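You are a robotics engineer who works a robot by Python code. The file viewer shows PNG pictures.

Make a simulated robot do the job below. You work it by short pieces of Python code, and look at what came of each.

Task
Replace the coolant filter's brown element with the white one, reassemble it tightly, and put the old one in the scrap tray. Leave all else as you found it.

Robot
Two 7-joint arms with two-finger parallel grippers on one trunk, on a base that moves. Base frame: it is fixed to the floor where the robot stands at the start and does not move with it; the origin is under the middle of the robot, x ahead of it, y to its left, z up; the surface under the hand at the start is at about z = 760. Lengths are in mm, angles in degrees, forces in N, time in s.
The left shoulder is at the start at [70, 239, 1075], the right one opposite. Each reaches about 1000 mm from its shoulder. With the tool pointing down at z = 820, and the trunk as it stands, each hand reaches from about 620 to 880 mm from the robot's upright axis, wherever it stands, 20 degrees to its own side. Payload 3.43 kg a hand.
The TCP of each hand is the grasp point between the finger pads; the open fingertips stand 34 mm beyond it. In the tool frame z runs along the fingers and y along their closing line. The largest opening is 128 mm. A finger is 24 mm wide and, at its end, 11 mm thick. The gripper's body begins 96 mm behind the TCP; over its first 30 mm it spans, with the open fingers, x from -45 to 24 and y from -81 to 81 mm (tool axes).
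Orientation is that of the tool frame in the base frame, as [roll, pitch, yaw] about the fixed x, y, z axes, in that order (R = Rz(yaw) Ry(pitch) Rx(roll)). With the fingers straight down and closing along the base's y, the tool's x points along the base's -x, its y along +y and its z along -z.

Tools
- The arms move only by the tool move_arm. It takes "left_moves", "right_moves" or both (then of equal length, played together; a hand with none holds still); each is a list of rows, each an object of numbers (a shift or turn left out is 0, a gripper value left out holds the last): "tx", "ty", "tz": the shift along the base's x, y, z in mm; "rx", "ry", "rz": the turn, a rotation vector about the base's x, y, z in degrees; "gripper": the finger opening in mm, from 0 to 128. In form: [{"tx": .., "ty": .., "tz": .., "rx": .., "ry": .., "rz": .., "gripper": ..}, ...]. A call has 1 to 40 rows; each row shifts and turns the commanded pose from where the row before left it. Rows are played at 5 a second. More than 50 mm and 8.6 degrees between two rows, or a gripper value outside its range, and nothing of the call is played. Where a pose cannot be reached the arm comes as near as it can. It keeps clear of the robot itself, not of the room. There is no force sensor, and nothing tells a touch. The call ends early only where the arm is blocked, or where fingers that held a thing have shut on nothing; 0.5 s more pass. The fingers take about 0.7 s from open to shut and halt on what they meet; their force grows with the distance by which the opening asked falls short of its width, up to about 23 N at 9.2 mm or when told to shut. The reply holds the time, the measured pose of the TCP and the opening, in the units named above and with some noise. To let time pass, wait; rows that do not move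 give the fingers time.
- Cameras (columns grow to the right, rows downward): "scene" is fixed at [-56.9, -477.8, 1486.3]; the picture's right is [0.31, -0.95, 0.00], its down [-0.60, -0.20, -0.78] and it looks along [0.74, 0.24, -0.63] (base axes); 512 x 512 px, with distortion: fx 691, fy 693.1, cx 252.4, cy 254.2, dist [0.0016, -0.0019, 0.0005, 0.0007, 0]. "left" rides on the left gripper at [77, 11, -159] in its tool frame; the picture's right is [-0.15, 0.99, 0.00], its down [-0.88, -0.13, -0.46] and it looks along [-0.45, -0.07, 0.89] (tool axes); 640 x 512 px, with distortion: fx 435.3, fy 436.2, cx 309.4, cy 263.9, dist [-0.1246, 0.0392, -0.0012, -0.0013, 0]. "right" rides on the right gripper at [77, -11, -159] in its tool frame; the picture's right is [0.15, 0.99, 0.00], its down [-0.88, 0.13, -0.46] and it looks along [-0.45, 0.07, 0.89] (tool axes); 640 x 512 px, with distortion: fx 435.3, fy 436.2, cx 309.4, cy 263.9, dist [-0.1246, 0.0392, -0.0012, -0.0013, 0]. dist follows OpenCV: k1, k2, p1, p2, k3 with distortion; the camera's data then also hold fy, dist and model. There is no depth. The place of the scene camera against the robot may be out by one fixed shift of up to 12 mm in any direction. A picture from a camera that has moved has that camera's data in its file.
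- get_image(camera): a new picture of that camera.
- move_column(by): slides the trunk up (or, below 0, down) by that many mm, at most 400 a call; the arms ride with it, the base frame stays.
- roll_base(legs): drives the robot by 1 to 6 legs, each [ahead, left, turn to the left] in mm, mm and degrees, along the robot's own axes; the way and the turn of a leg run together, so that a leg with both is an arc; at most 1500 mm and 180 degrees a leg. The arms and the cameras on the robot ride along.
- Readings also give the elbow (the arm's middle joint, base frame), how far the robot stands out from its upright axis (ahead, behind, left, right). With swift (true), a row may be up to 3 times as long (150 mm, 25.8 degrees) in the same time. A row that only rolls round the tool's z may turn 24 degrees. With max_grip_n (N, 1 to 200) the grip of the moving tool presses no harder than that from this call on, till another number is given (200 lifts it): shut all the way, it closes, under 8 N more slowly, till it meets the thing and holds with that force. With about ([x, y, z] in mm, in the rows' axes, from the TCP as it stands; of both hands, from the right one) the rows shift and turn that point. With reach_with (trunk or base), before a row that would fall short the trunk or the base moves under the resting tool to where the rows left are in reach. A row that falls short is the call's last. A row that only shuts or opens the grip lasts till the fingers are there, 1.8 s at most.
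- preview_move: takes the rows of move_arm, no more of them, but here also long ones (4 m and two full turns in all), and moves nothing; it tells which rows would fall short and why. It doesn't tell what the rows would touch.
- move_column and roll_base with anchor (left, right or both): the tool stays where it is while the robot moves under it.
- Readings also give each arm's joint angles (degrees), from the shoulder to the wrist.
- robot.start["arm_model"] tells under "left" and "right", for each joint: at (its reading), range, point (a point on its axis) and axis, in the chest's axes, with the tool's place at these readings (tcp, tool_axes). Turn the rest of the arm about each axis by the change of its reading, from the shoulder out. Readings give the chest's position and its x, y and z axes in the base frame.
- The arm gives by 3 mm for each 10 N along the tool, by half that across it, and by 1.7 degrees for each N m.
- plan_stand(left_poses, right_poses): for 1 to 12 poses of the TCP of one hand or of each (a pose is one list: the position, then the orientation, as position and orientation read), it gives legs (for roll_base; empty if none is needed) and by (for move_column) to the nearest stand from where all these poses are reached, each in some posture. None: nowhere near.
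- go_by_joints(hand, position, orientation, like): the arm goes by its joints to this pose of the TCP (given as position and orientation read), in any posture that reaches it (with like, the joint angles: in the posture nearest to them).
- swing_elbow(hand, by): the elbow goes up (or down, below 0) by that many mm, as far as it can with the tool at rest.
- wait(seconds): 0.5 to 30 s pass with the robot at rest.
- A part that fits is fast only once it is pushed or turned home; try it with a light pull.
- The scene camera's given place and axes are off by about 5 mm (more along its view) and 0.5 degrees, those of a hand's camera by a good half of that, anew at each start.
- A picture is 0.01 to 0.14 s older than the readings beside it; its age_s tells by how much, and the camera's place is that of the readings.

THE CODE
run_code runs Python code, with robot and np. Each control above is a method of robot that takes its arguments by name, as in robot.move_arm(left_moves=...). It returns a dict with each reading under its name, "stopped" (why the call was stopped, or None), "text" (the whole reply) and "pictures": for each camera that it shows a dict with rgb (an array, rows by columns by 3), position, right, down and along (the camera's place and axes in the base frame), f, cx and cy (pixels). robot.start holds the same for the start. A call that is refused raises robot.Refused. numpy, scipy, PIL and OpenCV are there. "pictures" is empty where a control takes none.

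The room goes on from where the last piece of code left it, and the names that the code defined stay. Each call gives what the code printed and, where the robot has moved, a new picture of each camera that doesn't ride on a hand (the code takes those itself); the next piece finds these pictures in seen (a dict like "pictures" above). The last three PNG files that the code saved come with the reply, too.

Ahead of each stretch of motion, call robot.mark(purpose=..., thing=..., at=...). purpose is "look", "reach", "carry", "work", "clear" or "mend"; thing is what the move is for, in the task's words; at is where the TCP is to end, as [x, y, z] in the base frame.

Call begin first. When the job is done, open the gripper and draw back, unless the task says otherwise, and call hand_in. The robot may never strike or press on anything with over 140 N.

Request:
begin()

```text
The code runs in /workdir/runs/start0.
time: 0.0
left_position: [547.1, -106.8, 1092.6]
left_orientation: [179.9, -0.1, -179.9]
left_gripper_width: 128.1
left_joint angles: [107.0, -0.7, -72.4, 77.8, -76.3, 109.9, -96.5]
left_elbow: [475.0, 200.9, 1207.9]
right_position: [407.6, -465.4, 1081.8]
right_orientation: [179.8, -0.1, -179.9]
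right_gripper_width: 128.1
right_joint angles: [-0.7, 117.2, 20.0, 115.5, -57.5, 93.8, -148.4]
right_elbow: [102.5, -614.2, 1280.5]
trunk travel left (down, up): [-555.0, 385.0]
robot x, y, heading: [0.3, 1.1, 0.1]
stands out: [592.0, 299.0, 302.0, 705.0]
chest position: [4.5, -2.4, 1073.8]
chest axes: [[1.0, 0.0, -0.0033], [0.0, 1.0, 0.0022], [0.0033, -0.0022, 1.0]]
at 0 s; pictures: scene
```

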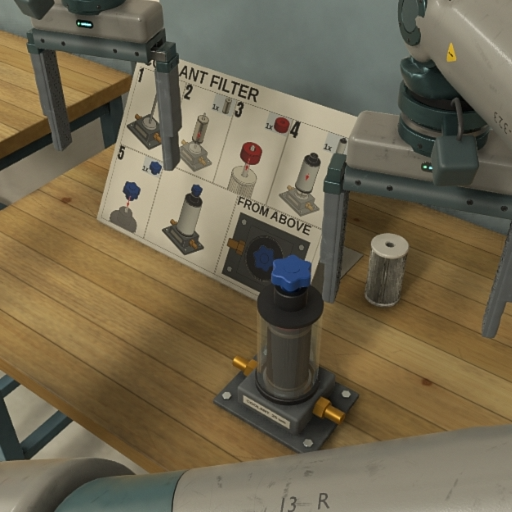

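```python
from PIL import Image
import cv2, json
print(robot.start.keys())
print(robot.start['text'])
print(robot.start['arm_model'])
def save(p,name,scale=1):
    im=Image.fromarray(p['rgb'])
    if scale!=1: im=im.resize((int(im.width*scale),int(im.height*scale)),Image.LANCZOS)
    im.save(name)
P0={}
for c in ['scene','left','right']:
    r=robot.get_image(camera=c)
    p=r['pictures'][c]; P0[c]=p
    print(c,{k:v for k,v in p.items() if k!='rgb'})
    save(p,c+'.png',2)
```

```text
dict_keys(['stopped', 'text', 'time', 'left_position', 'left_orientation', 'left_gripper_width', 'left_joint angles', 'left_elbow', 'right_position', 'right_orientation', 'right_gripper_width', 'right_joint angles', 'right_elbow', 'trunk travel left (down, up)', 'robot x, y, heading', 'stands out', 'chest position', 'chest axes', 'pictures', 'arm_model'])
time: 0.0
left_position: [547.1, -106.8, 1092.6]
left_orientation: [179.9, -0.1, -179.9]
left_gripper_width: 128.1
left_joint angles: [107.0, -0.7, -72.4, 77.8, -76.3, 109.9, -96.5]
left_elbow: [475.0, 200.9, 1207.9]
right_position: [407.6, -465.4, 1081.8]
right_orientation: [179.8, -0.1, -179.9]
right_gripper_width: 128.1
right_joint angles: [-0.7, 117.2, 20.0, 115.5, -57.5, 93.8, -148.4]
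right_elbow: [102.5, -614.2, 1280.5]
trunk travel left (down, up): [-555.0, 385.0]
robot x, y, heading: [0.3, 1.1, 0.1]
stands out: [592.0, 299.0, 302.0, 705.0]
chest position: [4.5, -2.4, 1073.8]
chest axes: [[1.0, 0.0, -0.0033], [0.0, 1.0, 0.0022], [0.0033, -0.0022, 1.0]]
{'left': {'at': [106.96, -0.66, -72.39, 77.81, -76.3, 109.87, -96.48], 'range': [[-66.0, 170.0], [-23.0, 147.0], [-147.0, 147.0], [2.0, 144.0], [-164.0, 164.0], [-115.0, 115.0], [-172.0, 172.0]], 'point': [[66.4, 165.7, 0.2], [66.4, 241.8, 0.1], [189.2, 240.4, 38.0], [472.5, 206.0, 135.8], [514.9, 111.7, 180.2], [538.7, -101.9, 258.9], [539.0, -102.1, 203.9]], 'axis': [[0.0, -1.0, 0.0022], [-0.2949, 0.0021, 0.9555], [-0.9555, 0.0109, -0.2949], [0.2778, -0.3045, -0.9111], [-0.1042, 0.9333, -0.3436], [0.9936, 0.1128, 0.0052], [-0.0056, 0.0034, 1.0]], 'slides': [False, False, False, False, False, False, False], 'tcp': [540.1, -102.7, 22.9], 'tool_axes': [[-1.0, 0.0, -0.0056], [0.0, 1.0, -0.0034], [0.0056, -0.0034, -1.0]]}, 'right': {'at': [-0.69, 117.17, 19.95, 115.49, -57.48, 93.79, -148.4], 'range': [[-66.0, 170.0], [-23.0, 147.0], [-147.0, 147.0], [2.0, 144.0], [-164.0, 164.0], [-115.0, 115.0], [-172.0, 172.0]], 'point': [[66.4, -160.9, 0.9], [66.4, -237.1, 1.1], [66.9, -351.3, 60.0], [98.9, -612.7, 207.2], [203.7, -580.3, 232.3], [398.1, -460.4, 248.1], [398.4, -460.6, 193.1]], 'axis': [[0.0, -1.0, 0.0022], [-1.0, 0.0, 0.0087], [0.004, -0.8887, 0.4585], [-0.334, 0.431, 0.8383], [0.8491, 0.5237, 0.069], [-0.5246, 0.8513, -0.0054], [0.0054, -0.003, -1.0]], 'slides': [False, False, False, False, False, False, False], 'tcp': [399.3, -461.1, 12.1], 'tool_axes': [[-1.0, -0.0008, -0.0054], [-0.0008, 1.0, -0.003], [0.0054, -0.003, -1.0]]}}
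scene {'position': array([ -56.9, -477.8, 1486.3]), 'right': array([ 0.3139, -0.9495,  0.    ]), 'down': array([-0.5997, -0.1983, -0.7752]), 'along': array([ 0.7361,  0.2433, -0.6317]), 'f': 691.0, 'cx': 252.4, 'cy': 254.2, 'fy': 693.1, 'dist': array([ 0.0016, -0.0019,  0.0005,  0.0007,  0.    ]), 'model': 'radial', 'age_s': 0.036}
left {'position': array([ 470.7,  -94.7, 1252. ]), 'right': array([0.145 , 0.9894, 0.0019]), 'down': array([ 0.8818, -0.1301,  0.4533]), 'along': array([ 0.4488, -0.0641, -0.8913]), 'f': 435.3, 'cx': 309.4, 'cy': 263.9, 'fy': 436.2, 'dist': array([-0.1246,  0.0392, -0.0012, -0.0013,  0.    ]), 'model': 'radial', 'age_s': 0.032}
right {'position': array([ 329.6, -477. , 1239.7]), 'right': array([-0.1476,  0.989 ,  0.0015]), 'down': array([0.8809, 0.1307, 0.4549]), 'along': array([ 0.4497,  0.0684, -0.8905]), 'f': 435.3, 'cx': 309.4, 'cy': 263.9, 'fy': 436.2, 'dist': array([-0.1246,  0.0392, -0.0012, -0.0013,  0.    ]), 'model': 'radial', 'age_s': 0.025}
at 0 s; pictures: scene.png, left.png, right.png
```

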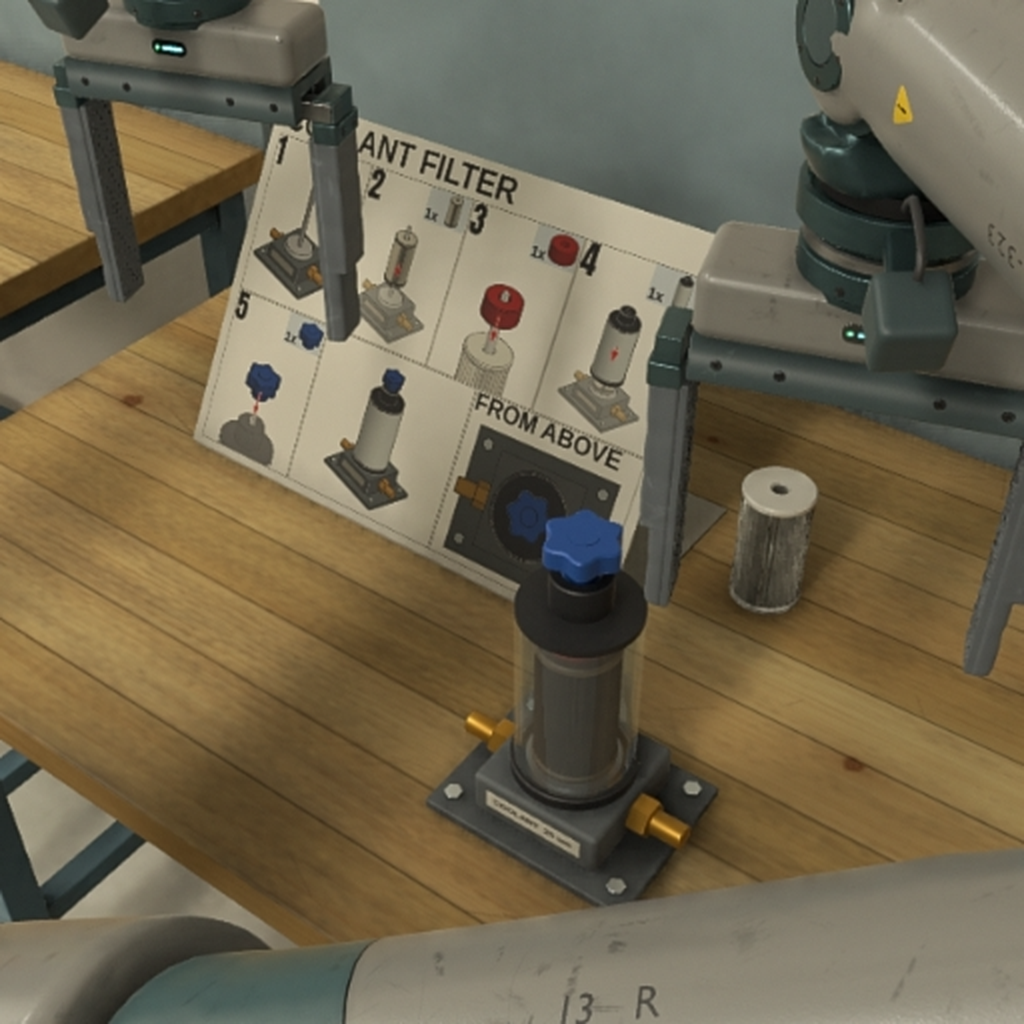

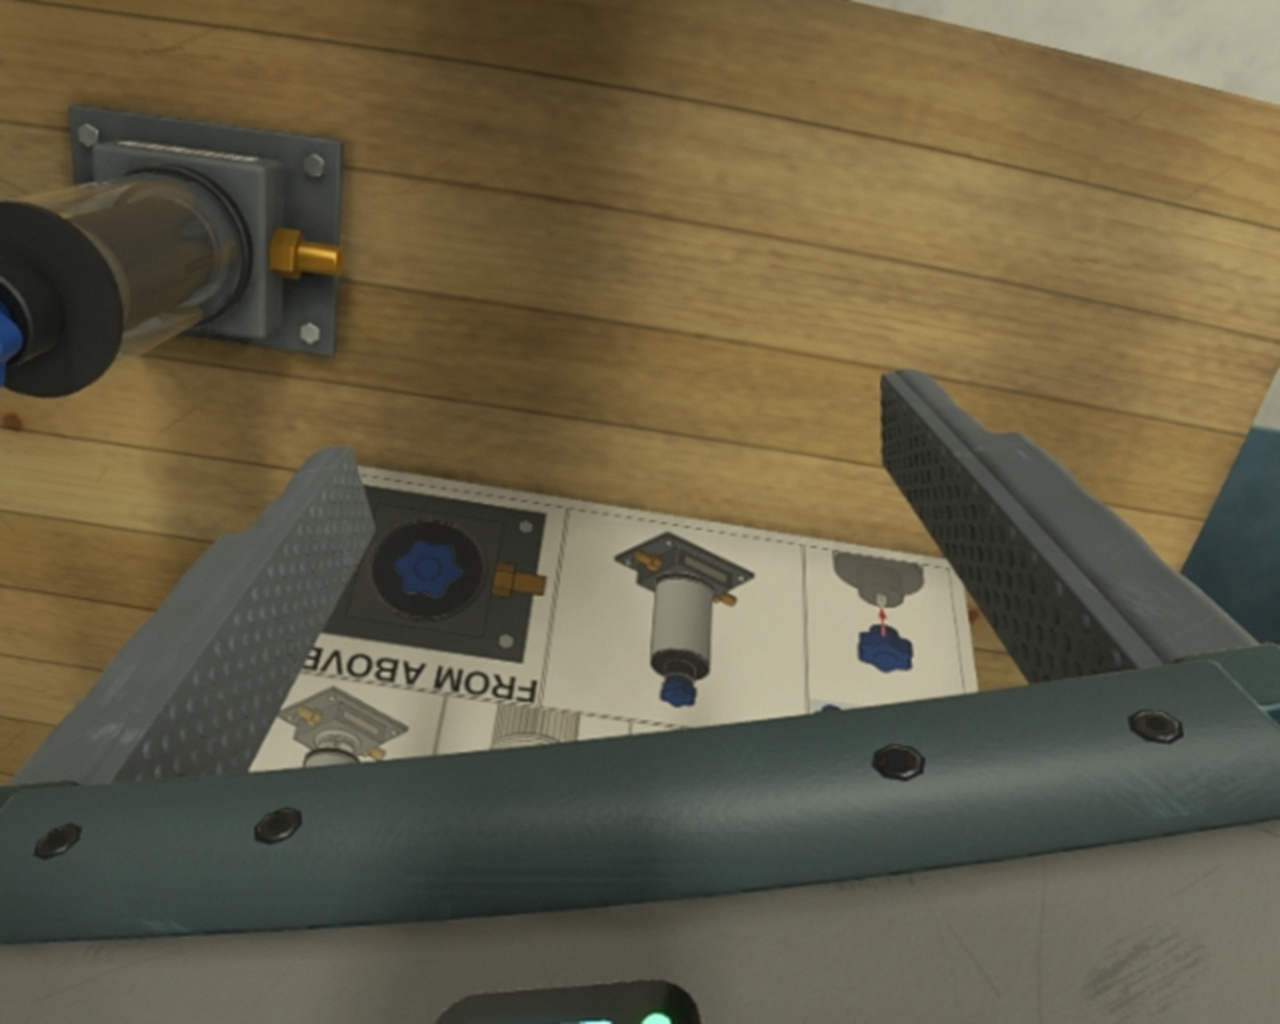

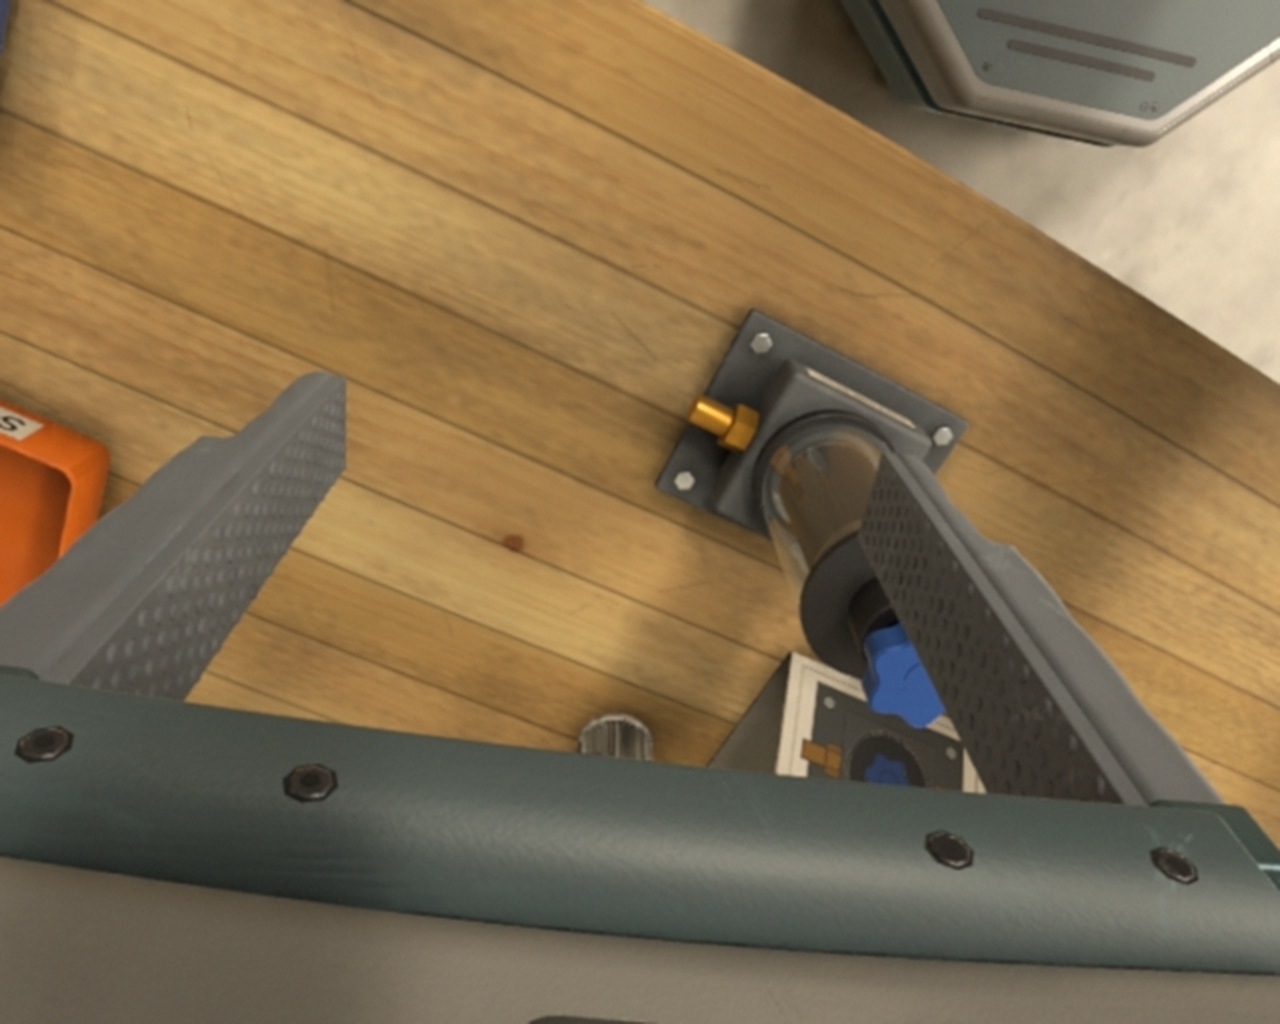

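```python
def crop(p,box,name,scale=4):
    im=Image.fromarray(p['rgb']).crop(box)
    im=im.resize((int(im.width*scale),int(im.height*scale)),Image.BICUBIC); im.save(name)
def avg(cam,n=8):
    ps=[robot.get_image(camera=cam)['pictures'][cam] for i in range(n)]
    p=dict(ps[-1]); p['rgb']=np.clip(np.mean([q['rgb'].astype(float) for q in ps],0)+.5,0,255).astype(np.uint8)
    for k in ['position','right','down','along']: p[k]=np.mean([q[k] for q in ps],0)
    return p
def K(p): return np.array([[p['f'],0,p['cx']],[0,p.get('fy',p['f']),p['cy']],[0,0,1.]])
def Rm(p):
    R=np.array([p['right'],p['down'],p['along']]); U,_,V=np.linalg.svd(R); return U@V
def ray(p,u,v):
    x=cv2.undistortPointsIter(np.array([[[u,v]]],float),K(p),np.array(p['dist'],float),None,None,(3,100,1e-9))[0,0]
    d=Rm(p).T@np.array([x[0],x[1],1.]); return np.array(p['position'],float),d/np.linalg.norm(d)
def onz(p,u,v,z):
    o,d=ray(p,u,v); return o+d*(z-o[2])/d[2]
def proj(p,X):
    X=np.atleast_2d(np.array(X,float)); Xc=(X-p['position'])@Rm(p).T
    return cv2.projectPoints(Xc,np.zeros(3),np.zeros(3),K(p),np.array(p['dist'],float))[0][:,0]
def tri(*obs):
    A=np.zeros((3,3));b=np.zeros(3);rs=[]
    for p,u,v in obs:
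        o,d=ray(p,u,v);M=np.eye(3)-np.outer(d,d);A+=M;b+=M@o;rs.append((o,M))
    X=np.linalg.solve(A,b); return X,[round(float(np.linalg.norm(M@(X-o))),1) for o,M in rs]
np.set_printoptions(precision=1,suppress=True)
S0=avg('scene');L0=avg('left');R0=avg('right')
crop(S0,(90,50,360,300),'a.png',4.5)
crop(S0,(200,220,420,460),'b.png',5)
print(robot.get_image(camera='scene')['text'])
```

```text
taken
at 0 s; pictures: a.png, b.png
```

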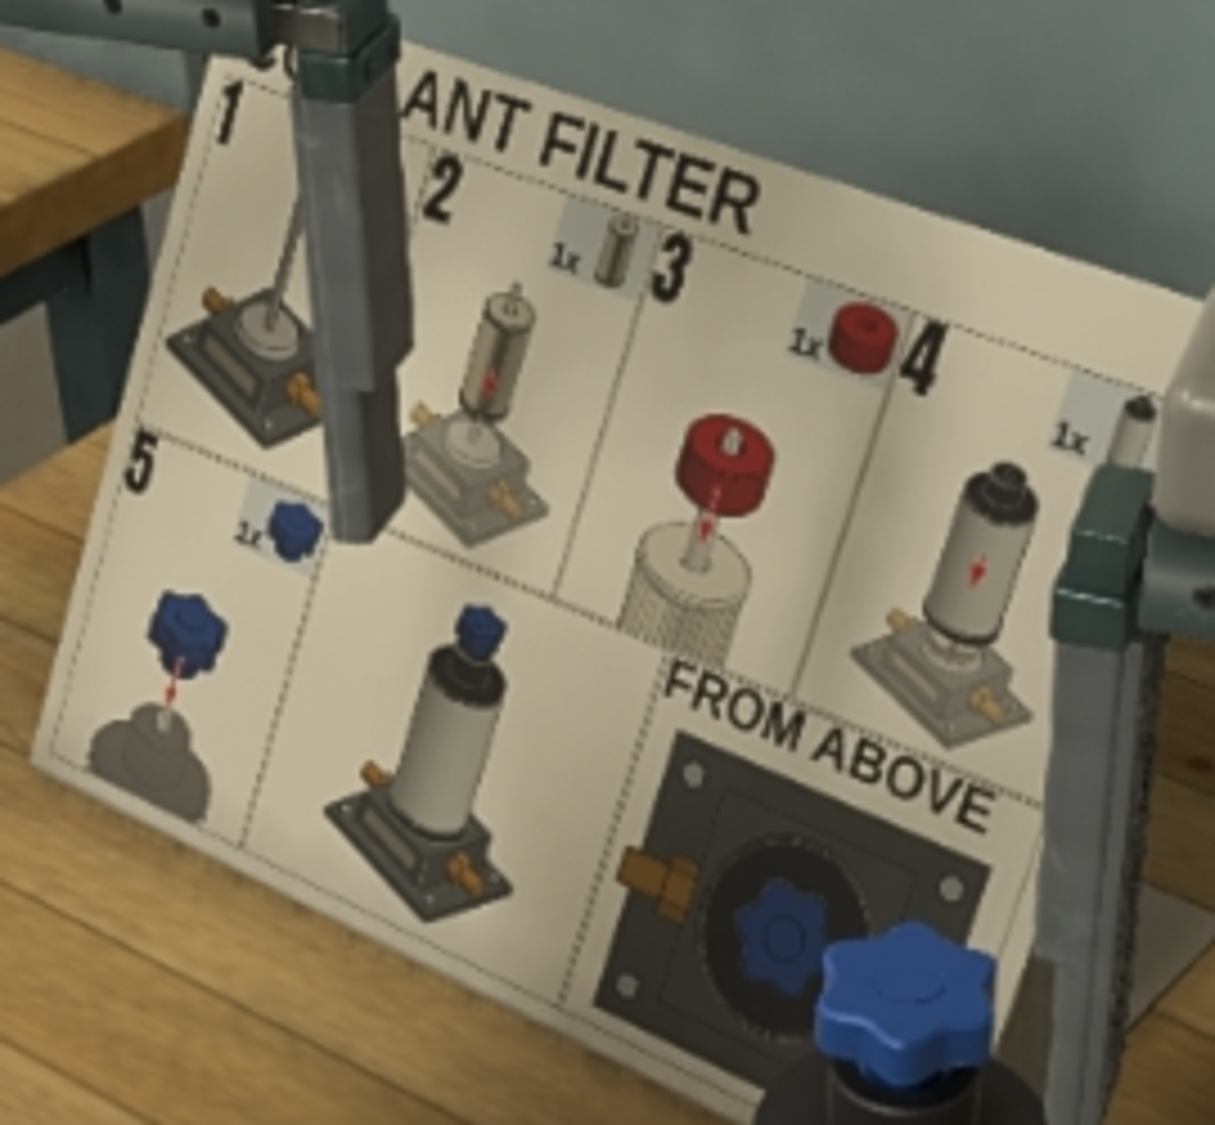

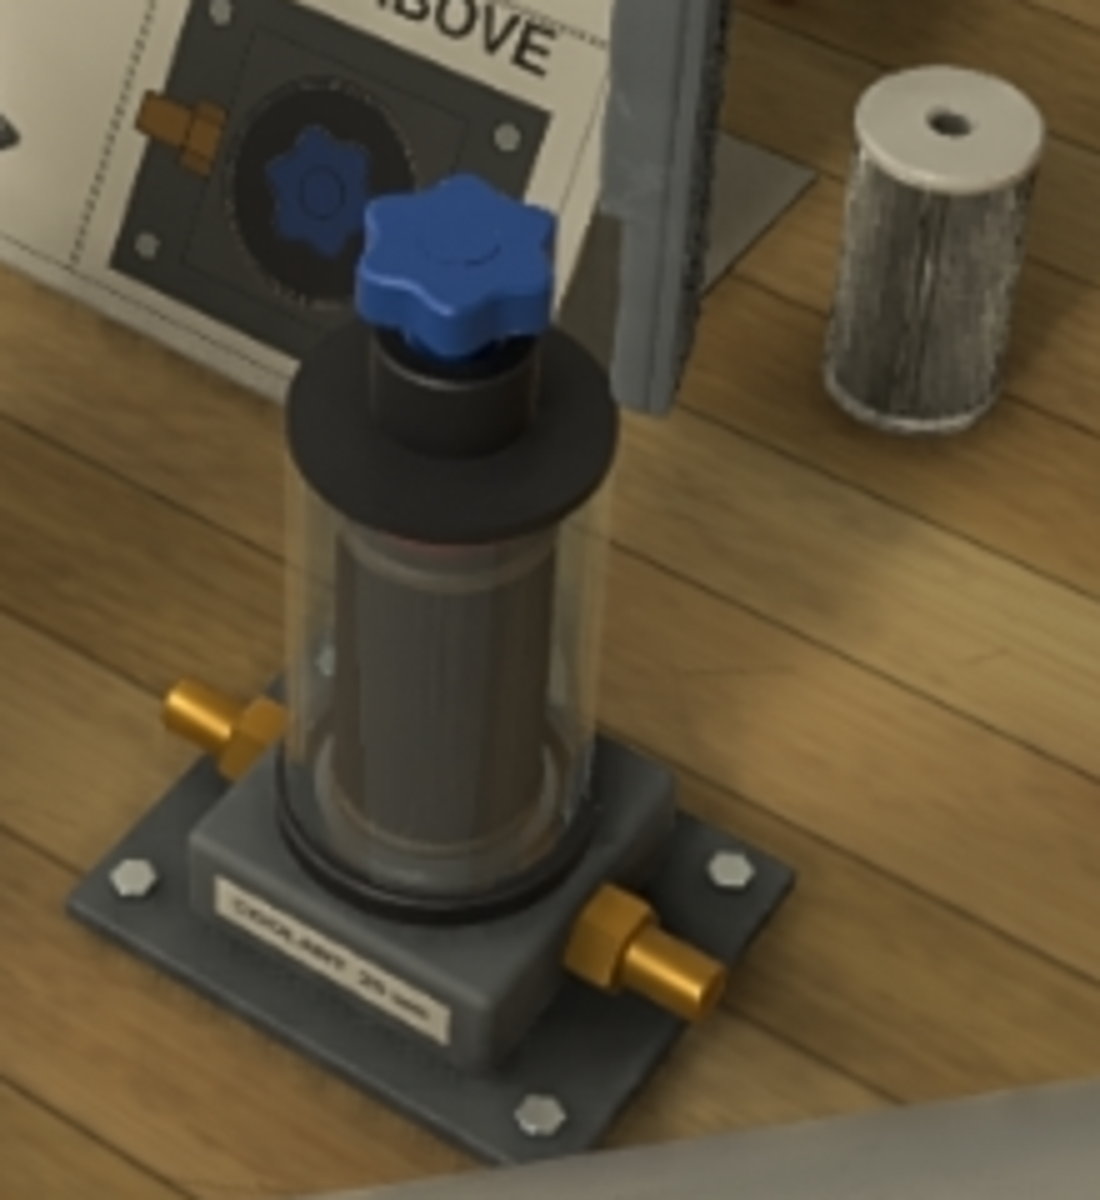

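```python
sb=lambda x,y:(S0,200+x/5-.5,220+y/5-.5)
l2=lambda x,y:(L0,x/2-.5,y/2-.5)
r2=lambda x,y:(R0,x/2-.5,y/2-.5)
s2=lambda x,y:(S0,x/2-.5,y/2-.5)
print('A',tri(sb(131,877),l2(314,164),r2(943,436)),tri(l2(314,164),r2(943,436)))
print('B',tri(sb(539,1113),l2(87,134),r2(762,342)),tri(l2(87,134),r2(762,342)))
print('C',tri(sb(731,870),r2(684,481)))
print('D',tri(sb(327,660),l2(309,332)))
print('knot',tri(s2(853,765),l2(12,421),r2(513,542)),tri(l2(12,421),r2(513,542)))
print('knob',tri(sb(459,240),r2(915,680)))
print('white base',onz(*sb(915,380),760),onz(*r2(616,745),760))
print('tray corner',onz(*r2(108,450),790),onz(*r2(108,450),760),onz(*r2(0,400),790))
print('blue thing',onz(*r2(5,50),760))
print('table edge',onz(*r2(640,0),760),onz(*r2(1280,385),760),onz(*l2(850,0),760),onz(*l2(1280,105),760),onz(*l2(1280,370),760),onz(*l2(1185,570),760))
print('card',onz(*s2(195,437),760),onz(*r2(792,652),760),onz(*l2(950,557),760),onz(*s2(727,510),760))
crop(R0,(310,130,510,400),'a.png',4)
crop(L0,(0,30,200,220),'b.png',5)
```

```text
A (array([ 480.2, -260.7,  773.4]), [5.8, 5.1, 3.6]) (array([ 478.9, -259.7,  764.9]), [1.7, 1.7])
B (array([ 443., -379.,  773.]), [6.4, 5.7, 3.0]) (array([ 441.2, -378.8,  764.6]), [1.5, 1.5])
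C (array([ 517.9, -412.1,  798.4]), [0.2, 0.2])
D (array([ 565.8, -285.8,  779.6]), [4.9, 4.9])
knot (array([ 592.7, -503.9,  760.6]), [8.3, 7.1, 2.2]) (array([ 592. , -504.3,  752.9]), [2.4, 2.4])
knob (array([ 500.8, -341. ,  995.7]), [5.1, 5.1])
white base [ 756.8 -421.2  760. ] [ 743.7 -417.2  760. ]
tray corner [ 549.9 -741.4  790. ] [ 564.6 -759.   760. ] [ 527.6 -803.3  790. ]
blue thing [ 345.6 -793.3  760. ]
table edge [ 284.4 -472.8  760. ] [415.7 -55.2 760. ] [440.2  28.3 760. ] [515.2 265.  760. ] [669.6 292.1 760. ] [806.9 250.  760. ]
card [799.2  96.3 760. ] [ 646.8 -311.7  760. ] [770.8  81.9 760. ] [ 846.4 -372.9  760. ]
at 0 s; pictures: a.png, b.png
```

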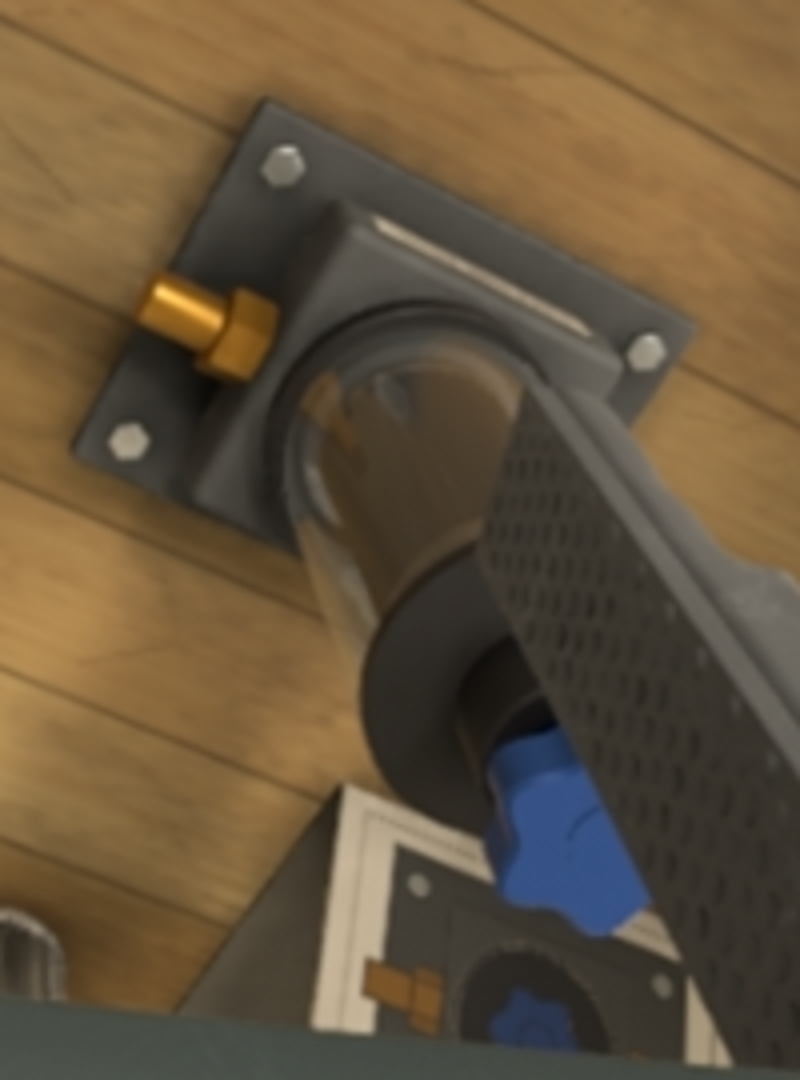

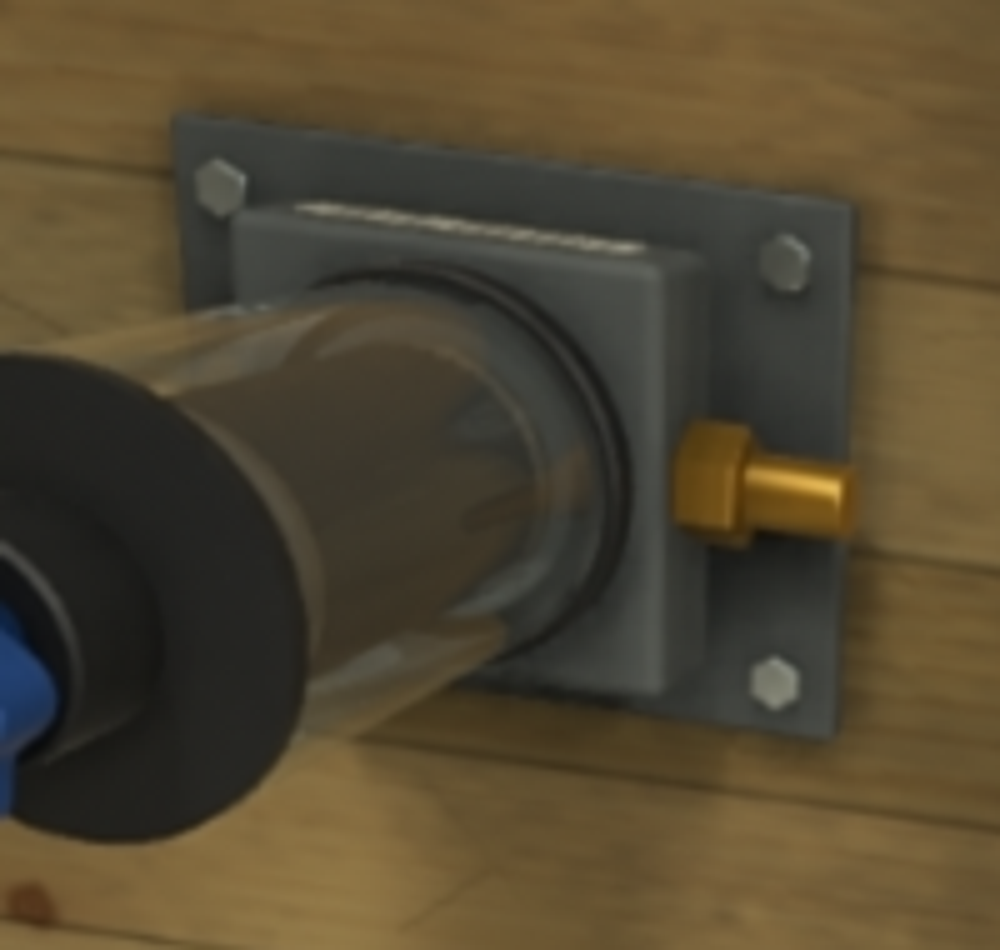

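```python
for z in (150,250,350):
    print(z,[onz(*r2(*q),z) for q in [(1150,145),(940,110),(845,0),(1280,50)]])
dn=[180,0,180]
print(robot.plan_stand(left_poses=[[503,-333,985]+dn,[503,-333,1050]+dn],right_poses=[[503,-333,900]+dn,[503,-333,1150]+dn,[582,-840,860]+dn,[750,-420,860]+dn,[600,-520,795]+dn]))
print(robot.preview_move(left_moves=[dict(tx=503-547,ty=-333+107,tz=-40),dict(tz=-70)],right_moves=[dict(ty=-150),dict()])['text'])
print(robot.preview_move(right_moves=[dict(tx=582-407,ty=-840+465,tz=-100),dict(tz=-120)])['text'])
print(robot.preview_move(right_moves=[dict(tx=503-407,ty=-333+465,tz=0),dict(tz=-180),dict(tz=250)])['text'])
crop(S0,(0,340,180,512),'a.png',5)
crop(R0,(0,170,100,320),'b.png',6)
```

```text
150 [array([270.2, 167. , 150. ]), array([ 282.2, -103. ,  150. ]), array([ 189.2, -241.5,  150. ]), array([139.8, 286.2, 150. ])]
250 [array([275.7, 107.9, 250. ]), array([ 286.5, -137.4,  250. ]), array([ 202. , -263.1,  250. ]), array([157.2, 216.2, 250. ])]
350 [array([281.1,  48.8, 350. ]), array([ 290.9, -171.7,  350. ]), array([ 214.9, -284.7,  350. ]), array([174.6, 146.2, 350. ])]
{'stopped': None, 'text': 'legs: [[75.0, -150.0, 0.0]]\nby: 0.0', 'legs': [[75.0, -150.0, 0.0]], 'by': 0.0, 'pictures': {}}
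left hand would fall short: row 1, 2 (row 1: the arm would meet the robot's body; short by 63.0 mm and 0.0 degrees; no clear posture reaches the last pose from here; it does with the base 0.0 mm ahead and -100.0 to the left; it does with the tool turned by [-15.0, 0.0, 0.0] degrees about the base axes; with reach_with the robot looks for a place from which the rows are in reach)
right hand would fall short: row 1, 2 (row 1: joint 7 at its end (1 is at the shoulder); short by 231.0 mm and 0.0 degrees; no clear posture reaches the last pose from here; it does with the base 71.0 mm ahead and -71.0 to the left; it does with the tool turned by [-30.0, 0.0, 0.0] degrees about the base axes; with reach_with the robot looks for a place from which the rows are in reach)
every row is in reach
at 0 s; pictures: scene, a.png, b.png
```

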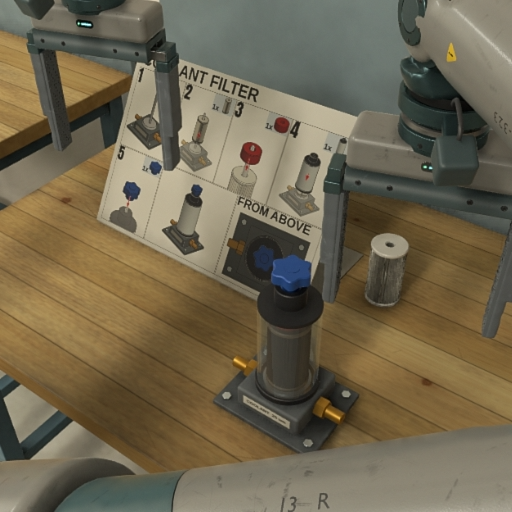

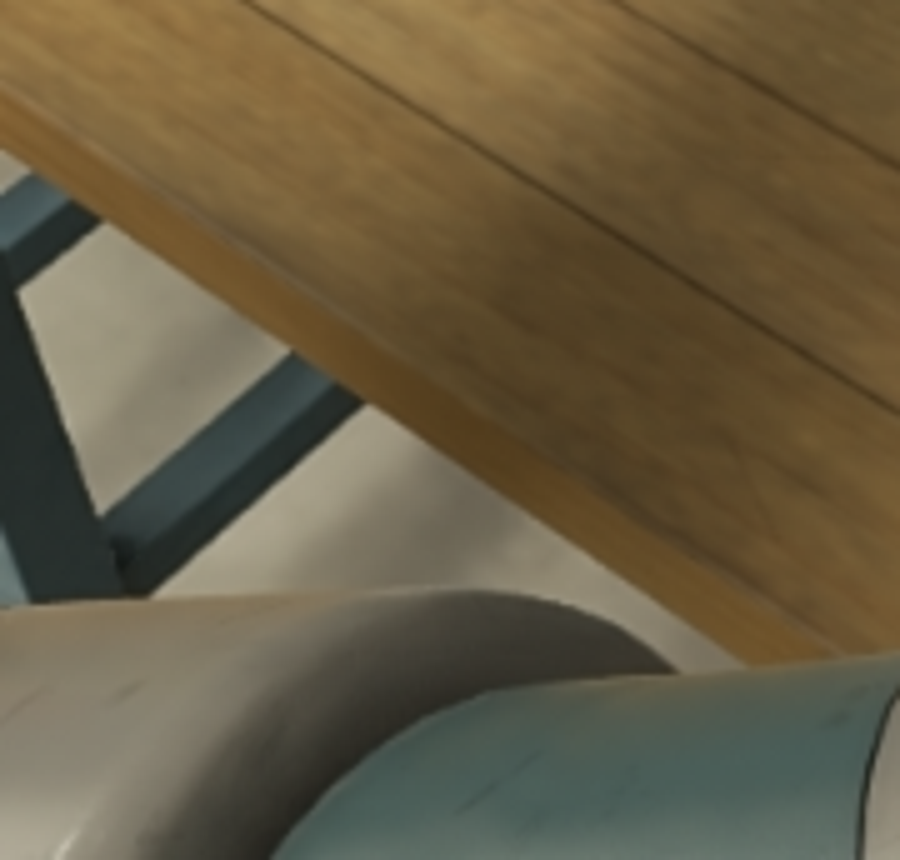

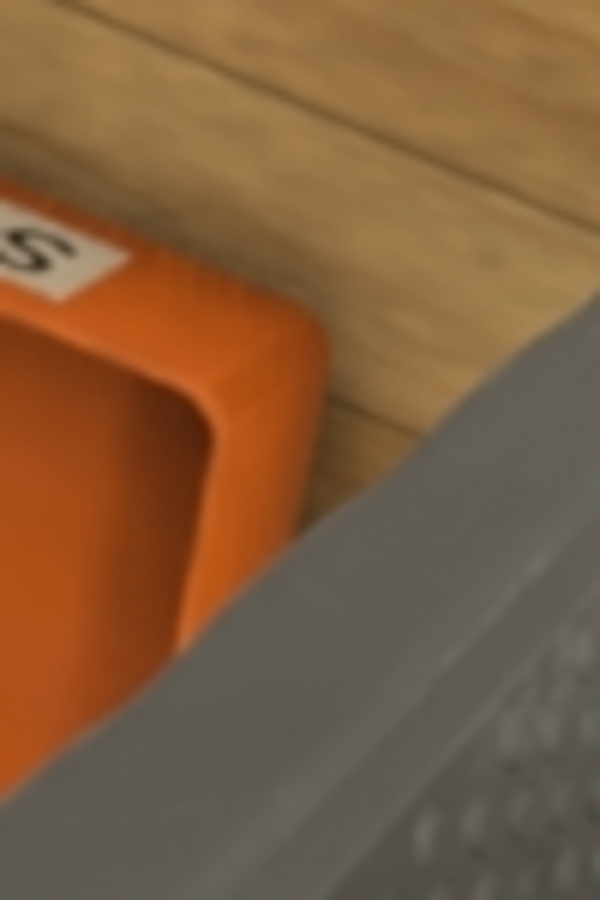

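```python
robot.mark(purpose="reach",thing="coolant filter",at=[567,-277,1093])
r=robot.roll_base(legs=[[20,-170,0]])
print(r['text']); last=r
S1=avg('scene');L1=avg('left');R1=avg('right')
print(S1['position'],L1['position'],R1['position'])
save(L1,'left.png',2);save(R1,'right.png',2)
```

```text
time: 2.2
left_position: [568.4, -275.0, 1093.0]
left_orientation: [179.9, -0.1, -179.9]
left_gripper_width: 128.1
left_joint angles: [107.0, -0.7, -72.4, 77.7, -76.3, 109.9, -96.5]
left_elbow: [496.4, 34.7, 1208.1]
right_position: [425.9, -634.7, 1082.1]
right_orientation: [179.8, -0.1, -179.8]
right_gripper_width: 128.1
right_joint angles: [-0.7, 117.2, 20.0, 115.5, -57.4, 93.8, -148.4]
right_elbow: [122.9, -783.8, 1282.3]
trunk travel left (down, up): [-555.0, 385.0]
robot x, y, heading: [19.5, -168.6, -0.1]
stands out: [593.0, 299.0, 303.0, 704.0]
chest position: [23.1, -170.7, 1075.3]
chest axes: [[1.0, 0.0003, -0.0032], [-0.0002, 1.0, 0.0017], [0.0032, -0.0017, 1.0]]
[ -56.9 -477.8 1486.3] [ 490.6 -264.5 1252. ] [ 349.4 -645.4 1241.1]
at 2 s; pictures: scene, left.png, right.png
```

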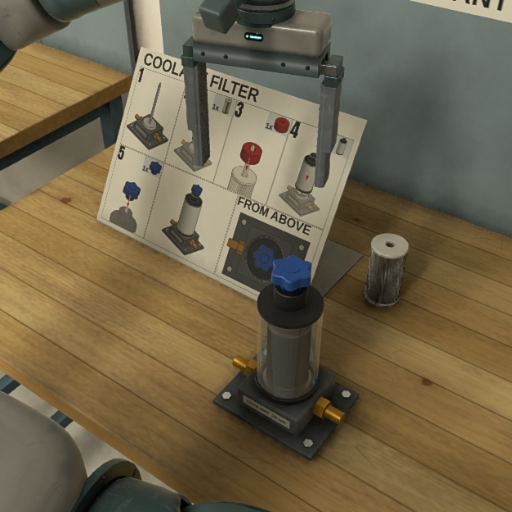

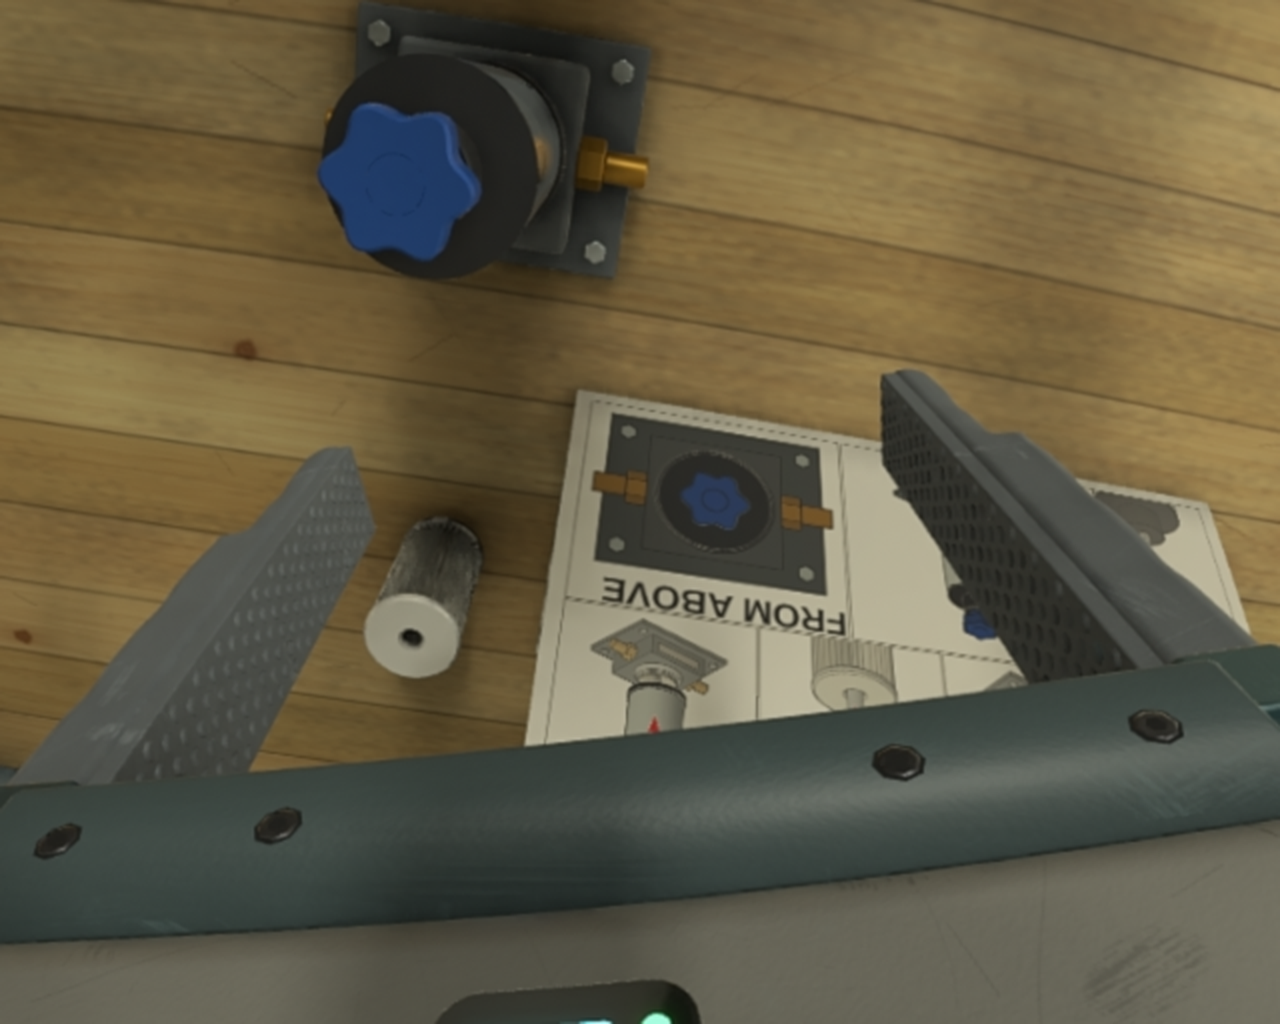

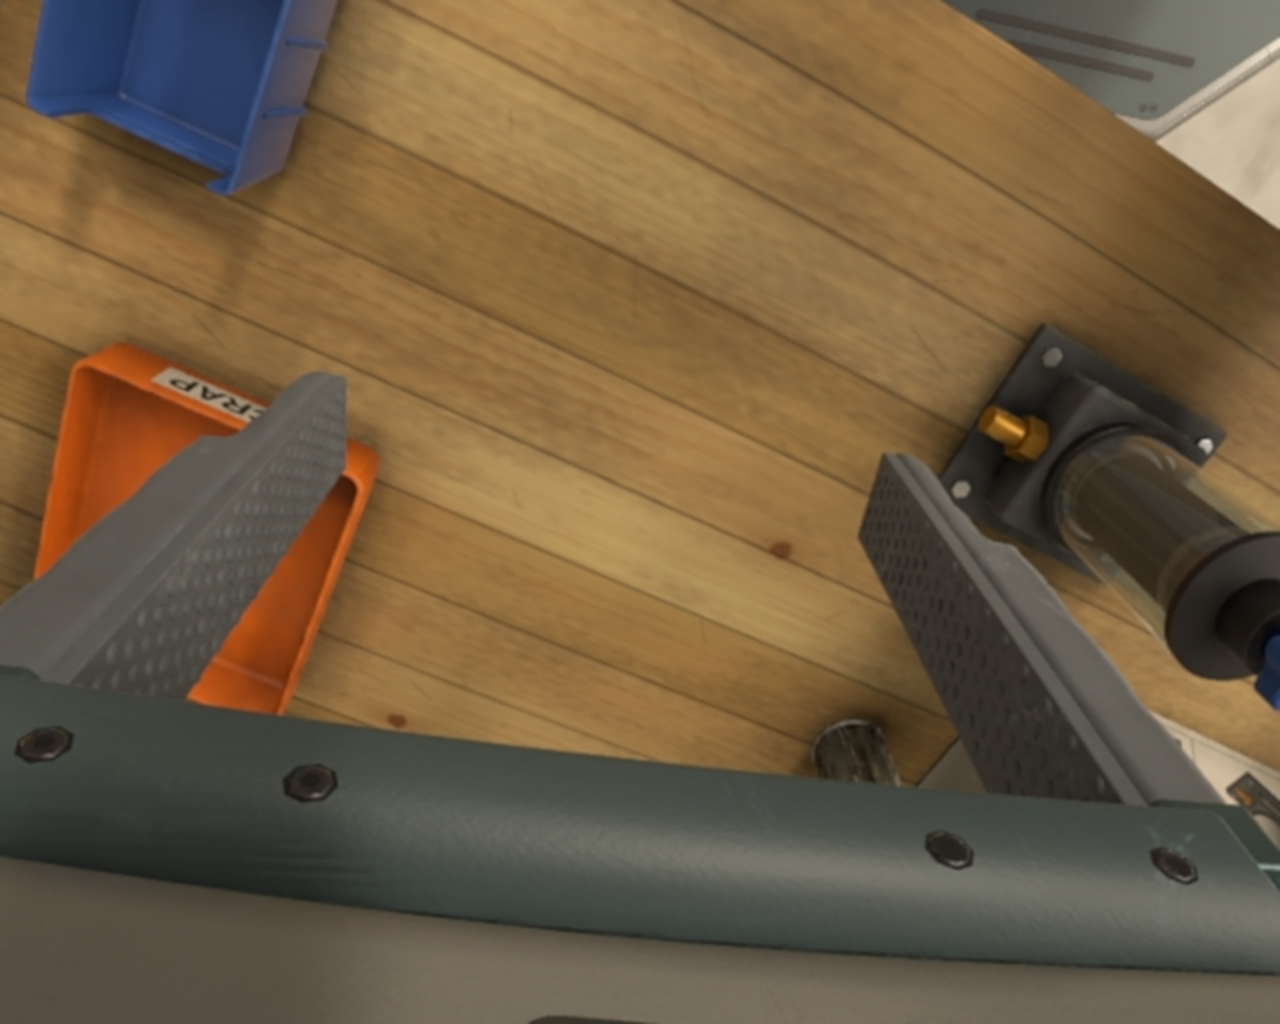

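```python
for i in range(3):
    q=robot.get_image(camera='left'); print(q.keys(),q['pictures']['left']['position'],q['pictures']['left']['along']*1000)
def tiles(items,name,half=16,scale=8,cols=5):
    ims=[]
    for p,u,v in items:
        M=np.array([[1/scale,0,u-half+.5/scale],[0,1/scale,v-half+.5/scale]])
        t=cv2.warpAffine(p['rgb'],M,(2*half*scale,)*2,flags=cv2.INTER_CUBIC|cv2.WARP_INVERSE_MAP)
        c=half*scale
        cv2.drawMarker(t,(c,c),(255,0,0),cv2.MARKER_CROSS,14,1)
        cv2.putText(t,str(len(ims)),(4,16),0,.5,(255,255,255),1)
        ims.append(t)
    while len(ims)%cols: ims.append(ims[0]*0)
    Image.fromarray(np.vstack([np.hstack(ims[i:i+cols]) for i in range(0,len(ims),cols)])).save(name)
def blob(p,u,v,kind='bolt',rad=9):
    s=4
    M=np.array([[1/s,0,u-rad],[0,1/s,v-rad]]);n=2*rad*s+1
    t=cv2.warpAffine(p['rgb'].astype(np.float32),M,(n,n),flags=cv2.INTER_CUBIC|cv2.WARP_INVERSE_MAP,borderMode=cv2.BORDER_REPLICATE)
    g=t[...,2] if kind=='bolt' else -t[...,1]
    yy,xx=np.mgrid[:n,:n];rr=np.hypot(xx-rad*s,yy-rad*s)/s
    c=np.median(g[rr<2]);b=np.median(g[(rr>rad-2)&(rr<rad)])
    m=((g>(c+b)/2)&(rr<rad)).astype(np.uint8)
    k,lab=cv2.connectedComponents(m);m=lab==lab[rad*s,rad*s]
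    return u-rad+xx[m].mean()/s,v-rad+yy[m].mean()/s
V={'S':S1,'L0':L0,'R0':R0,'L1':L1,'R1':R1}
h=lambda x,y:(x/2-.5,y/2-.5)
raw={'A':{'S':sb(131,877)[1:],'L0':h(314,164),'R0':h(943,436),'L1':h(623,71),'R1':h(1206,445)},
'B':{'S':sb(539,1113)[1:],'L0':h(87,134),'R0':h(762,342),'L1':h(378,32),'R1':h(1053,356)},
'C':{'S':sb(731,870)[1:],'R0':h(684,481),'R1':h(961,489)},
'D':{'L0':h(309,332),'L1':h(595,251)},
'k1':{'S':h(853,765),'L0':h(12,421),'R0':h(513,542),'L1':h(245,349),'R1':h(780,549)},
'k2':{'L1':h(23,636),'R1':h(397,720)},
'wh':{'S':sb(950,123)[1:],'L1':h(411,636)}}
OBS=[]
for n,d in raw.items():
    for v,(a,b) in d.items():
        u=blob(V[v],a,b,'bolt' if n in 'ABCD' else 'knot'); OBS.append((n,v,*u))
tiles([(V[v],a,b) for n,v,a,b in OBS],'a.png',half=12,cols=6)
crop(L1,(150,15,290,150),'b.png',8)
```

```text
dict_keys(['stopped', 'text', 'taken', 'pictures']) [ 490.6 -264.5 1252. ] [ 449.4  -66.3 -890.8]
dict_keys(['stopped', 'text', 'taken', 'pictures']) [ 490.6 -264.5 1252. ] [ 449.4  -66.3 -890.8]
dict_keys(['stopped', 'text', 'taken', 'pictures']) [ 490.6 -264.5 1252. ] [ 449.4  -66.3 -890.8]
at 2 s; pictures: a.png, b.png
```

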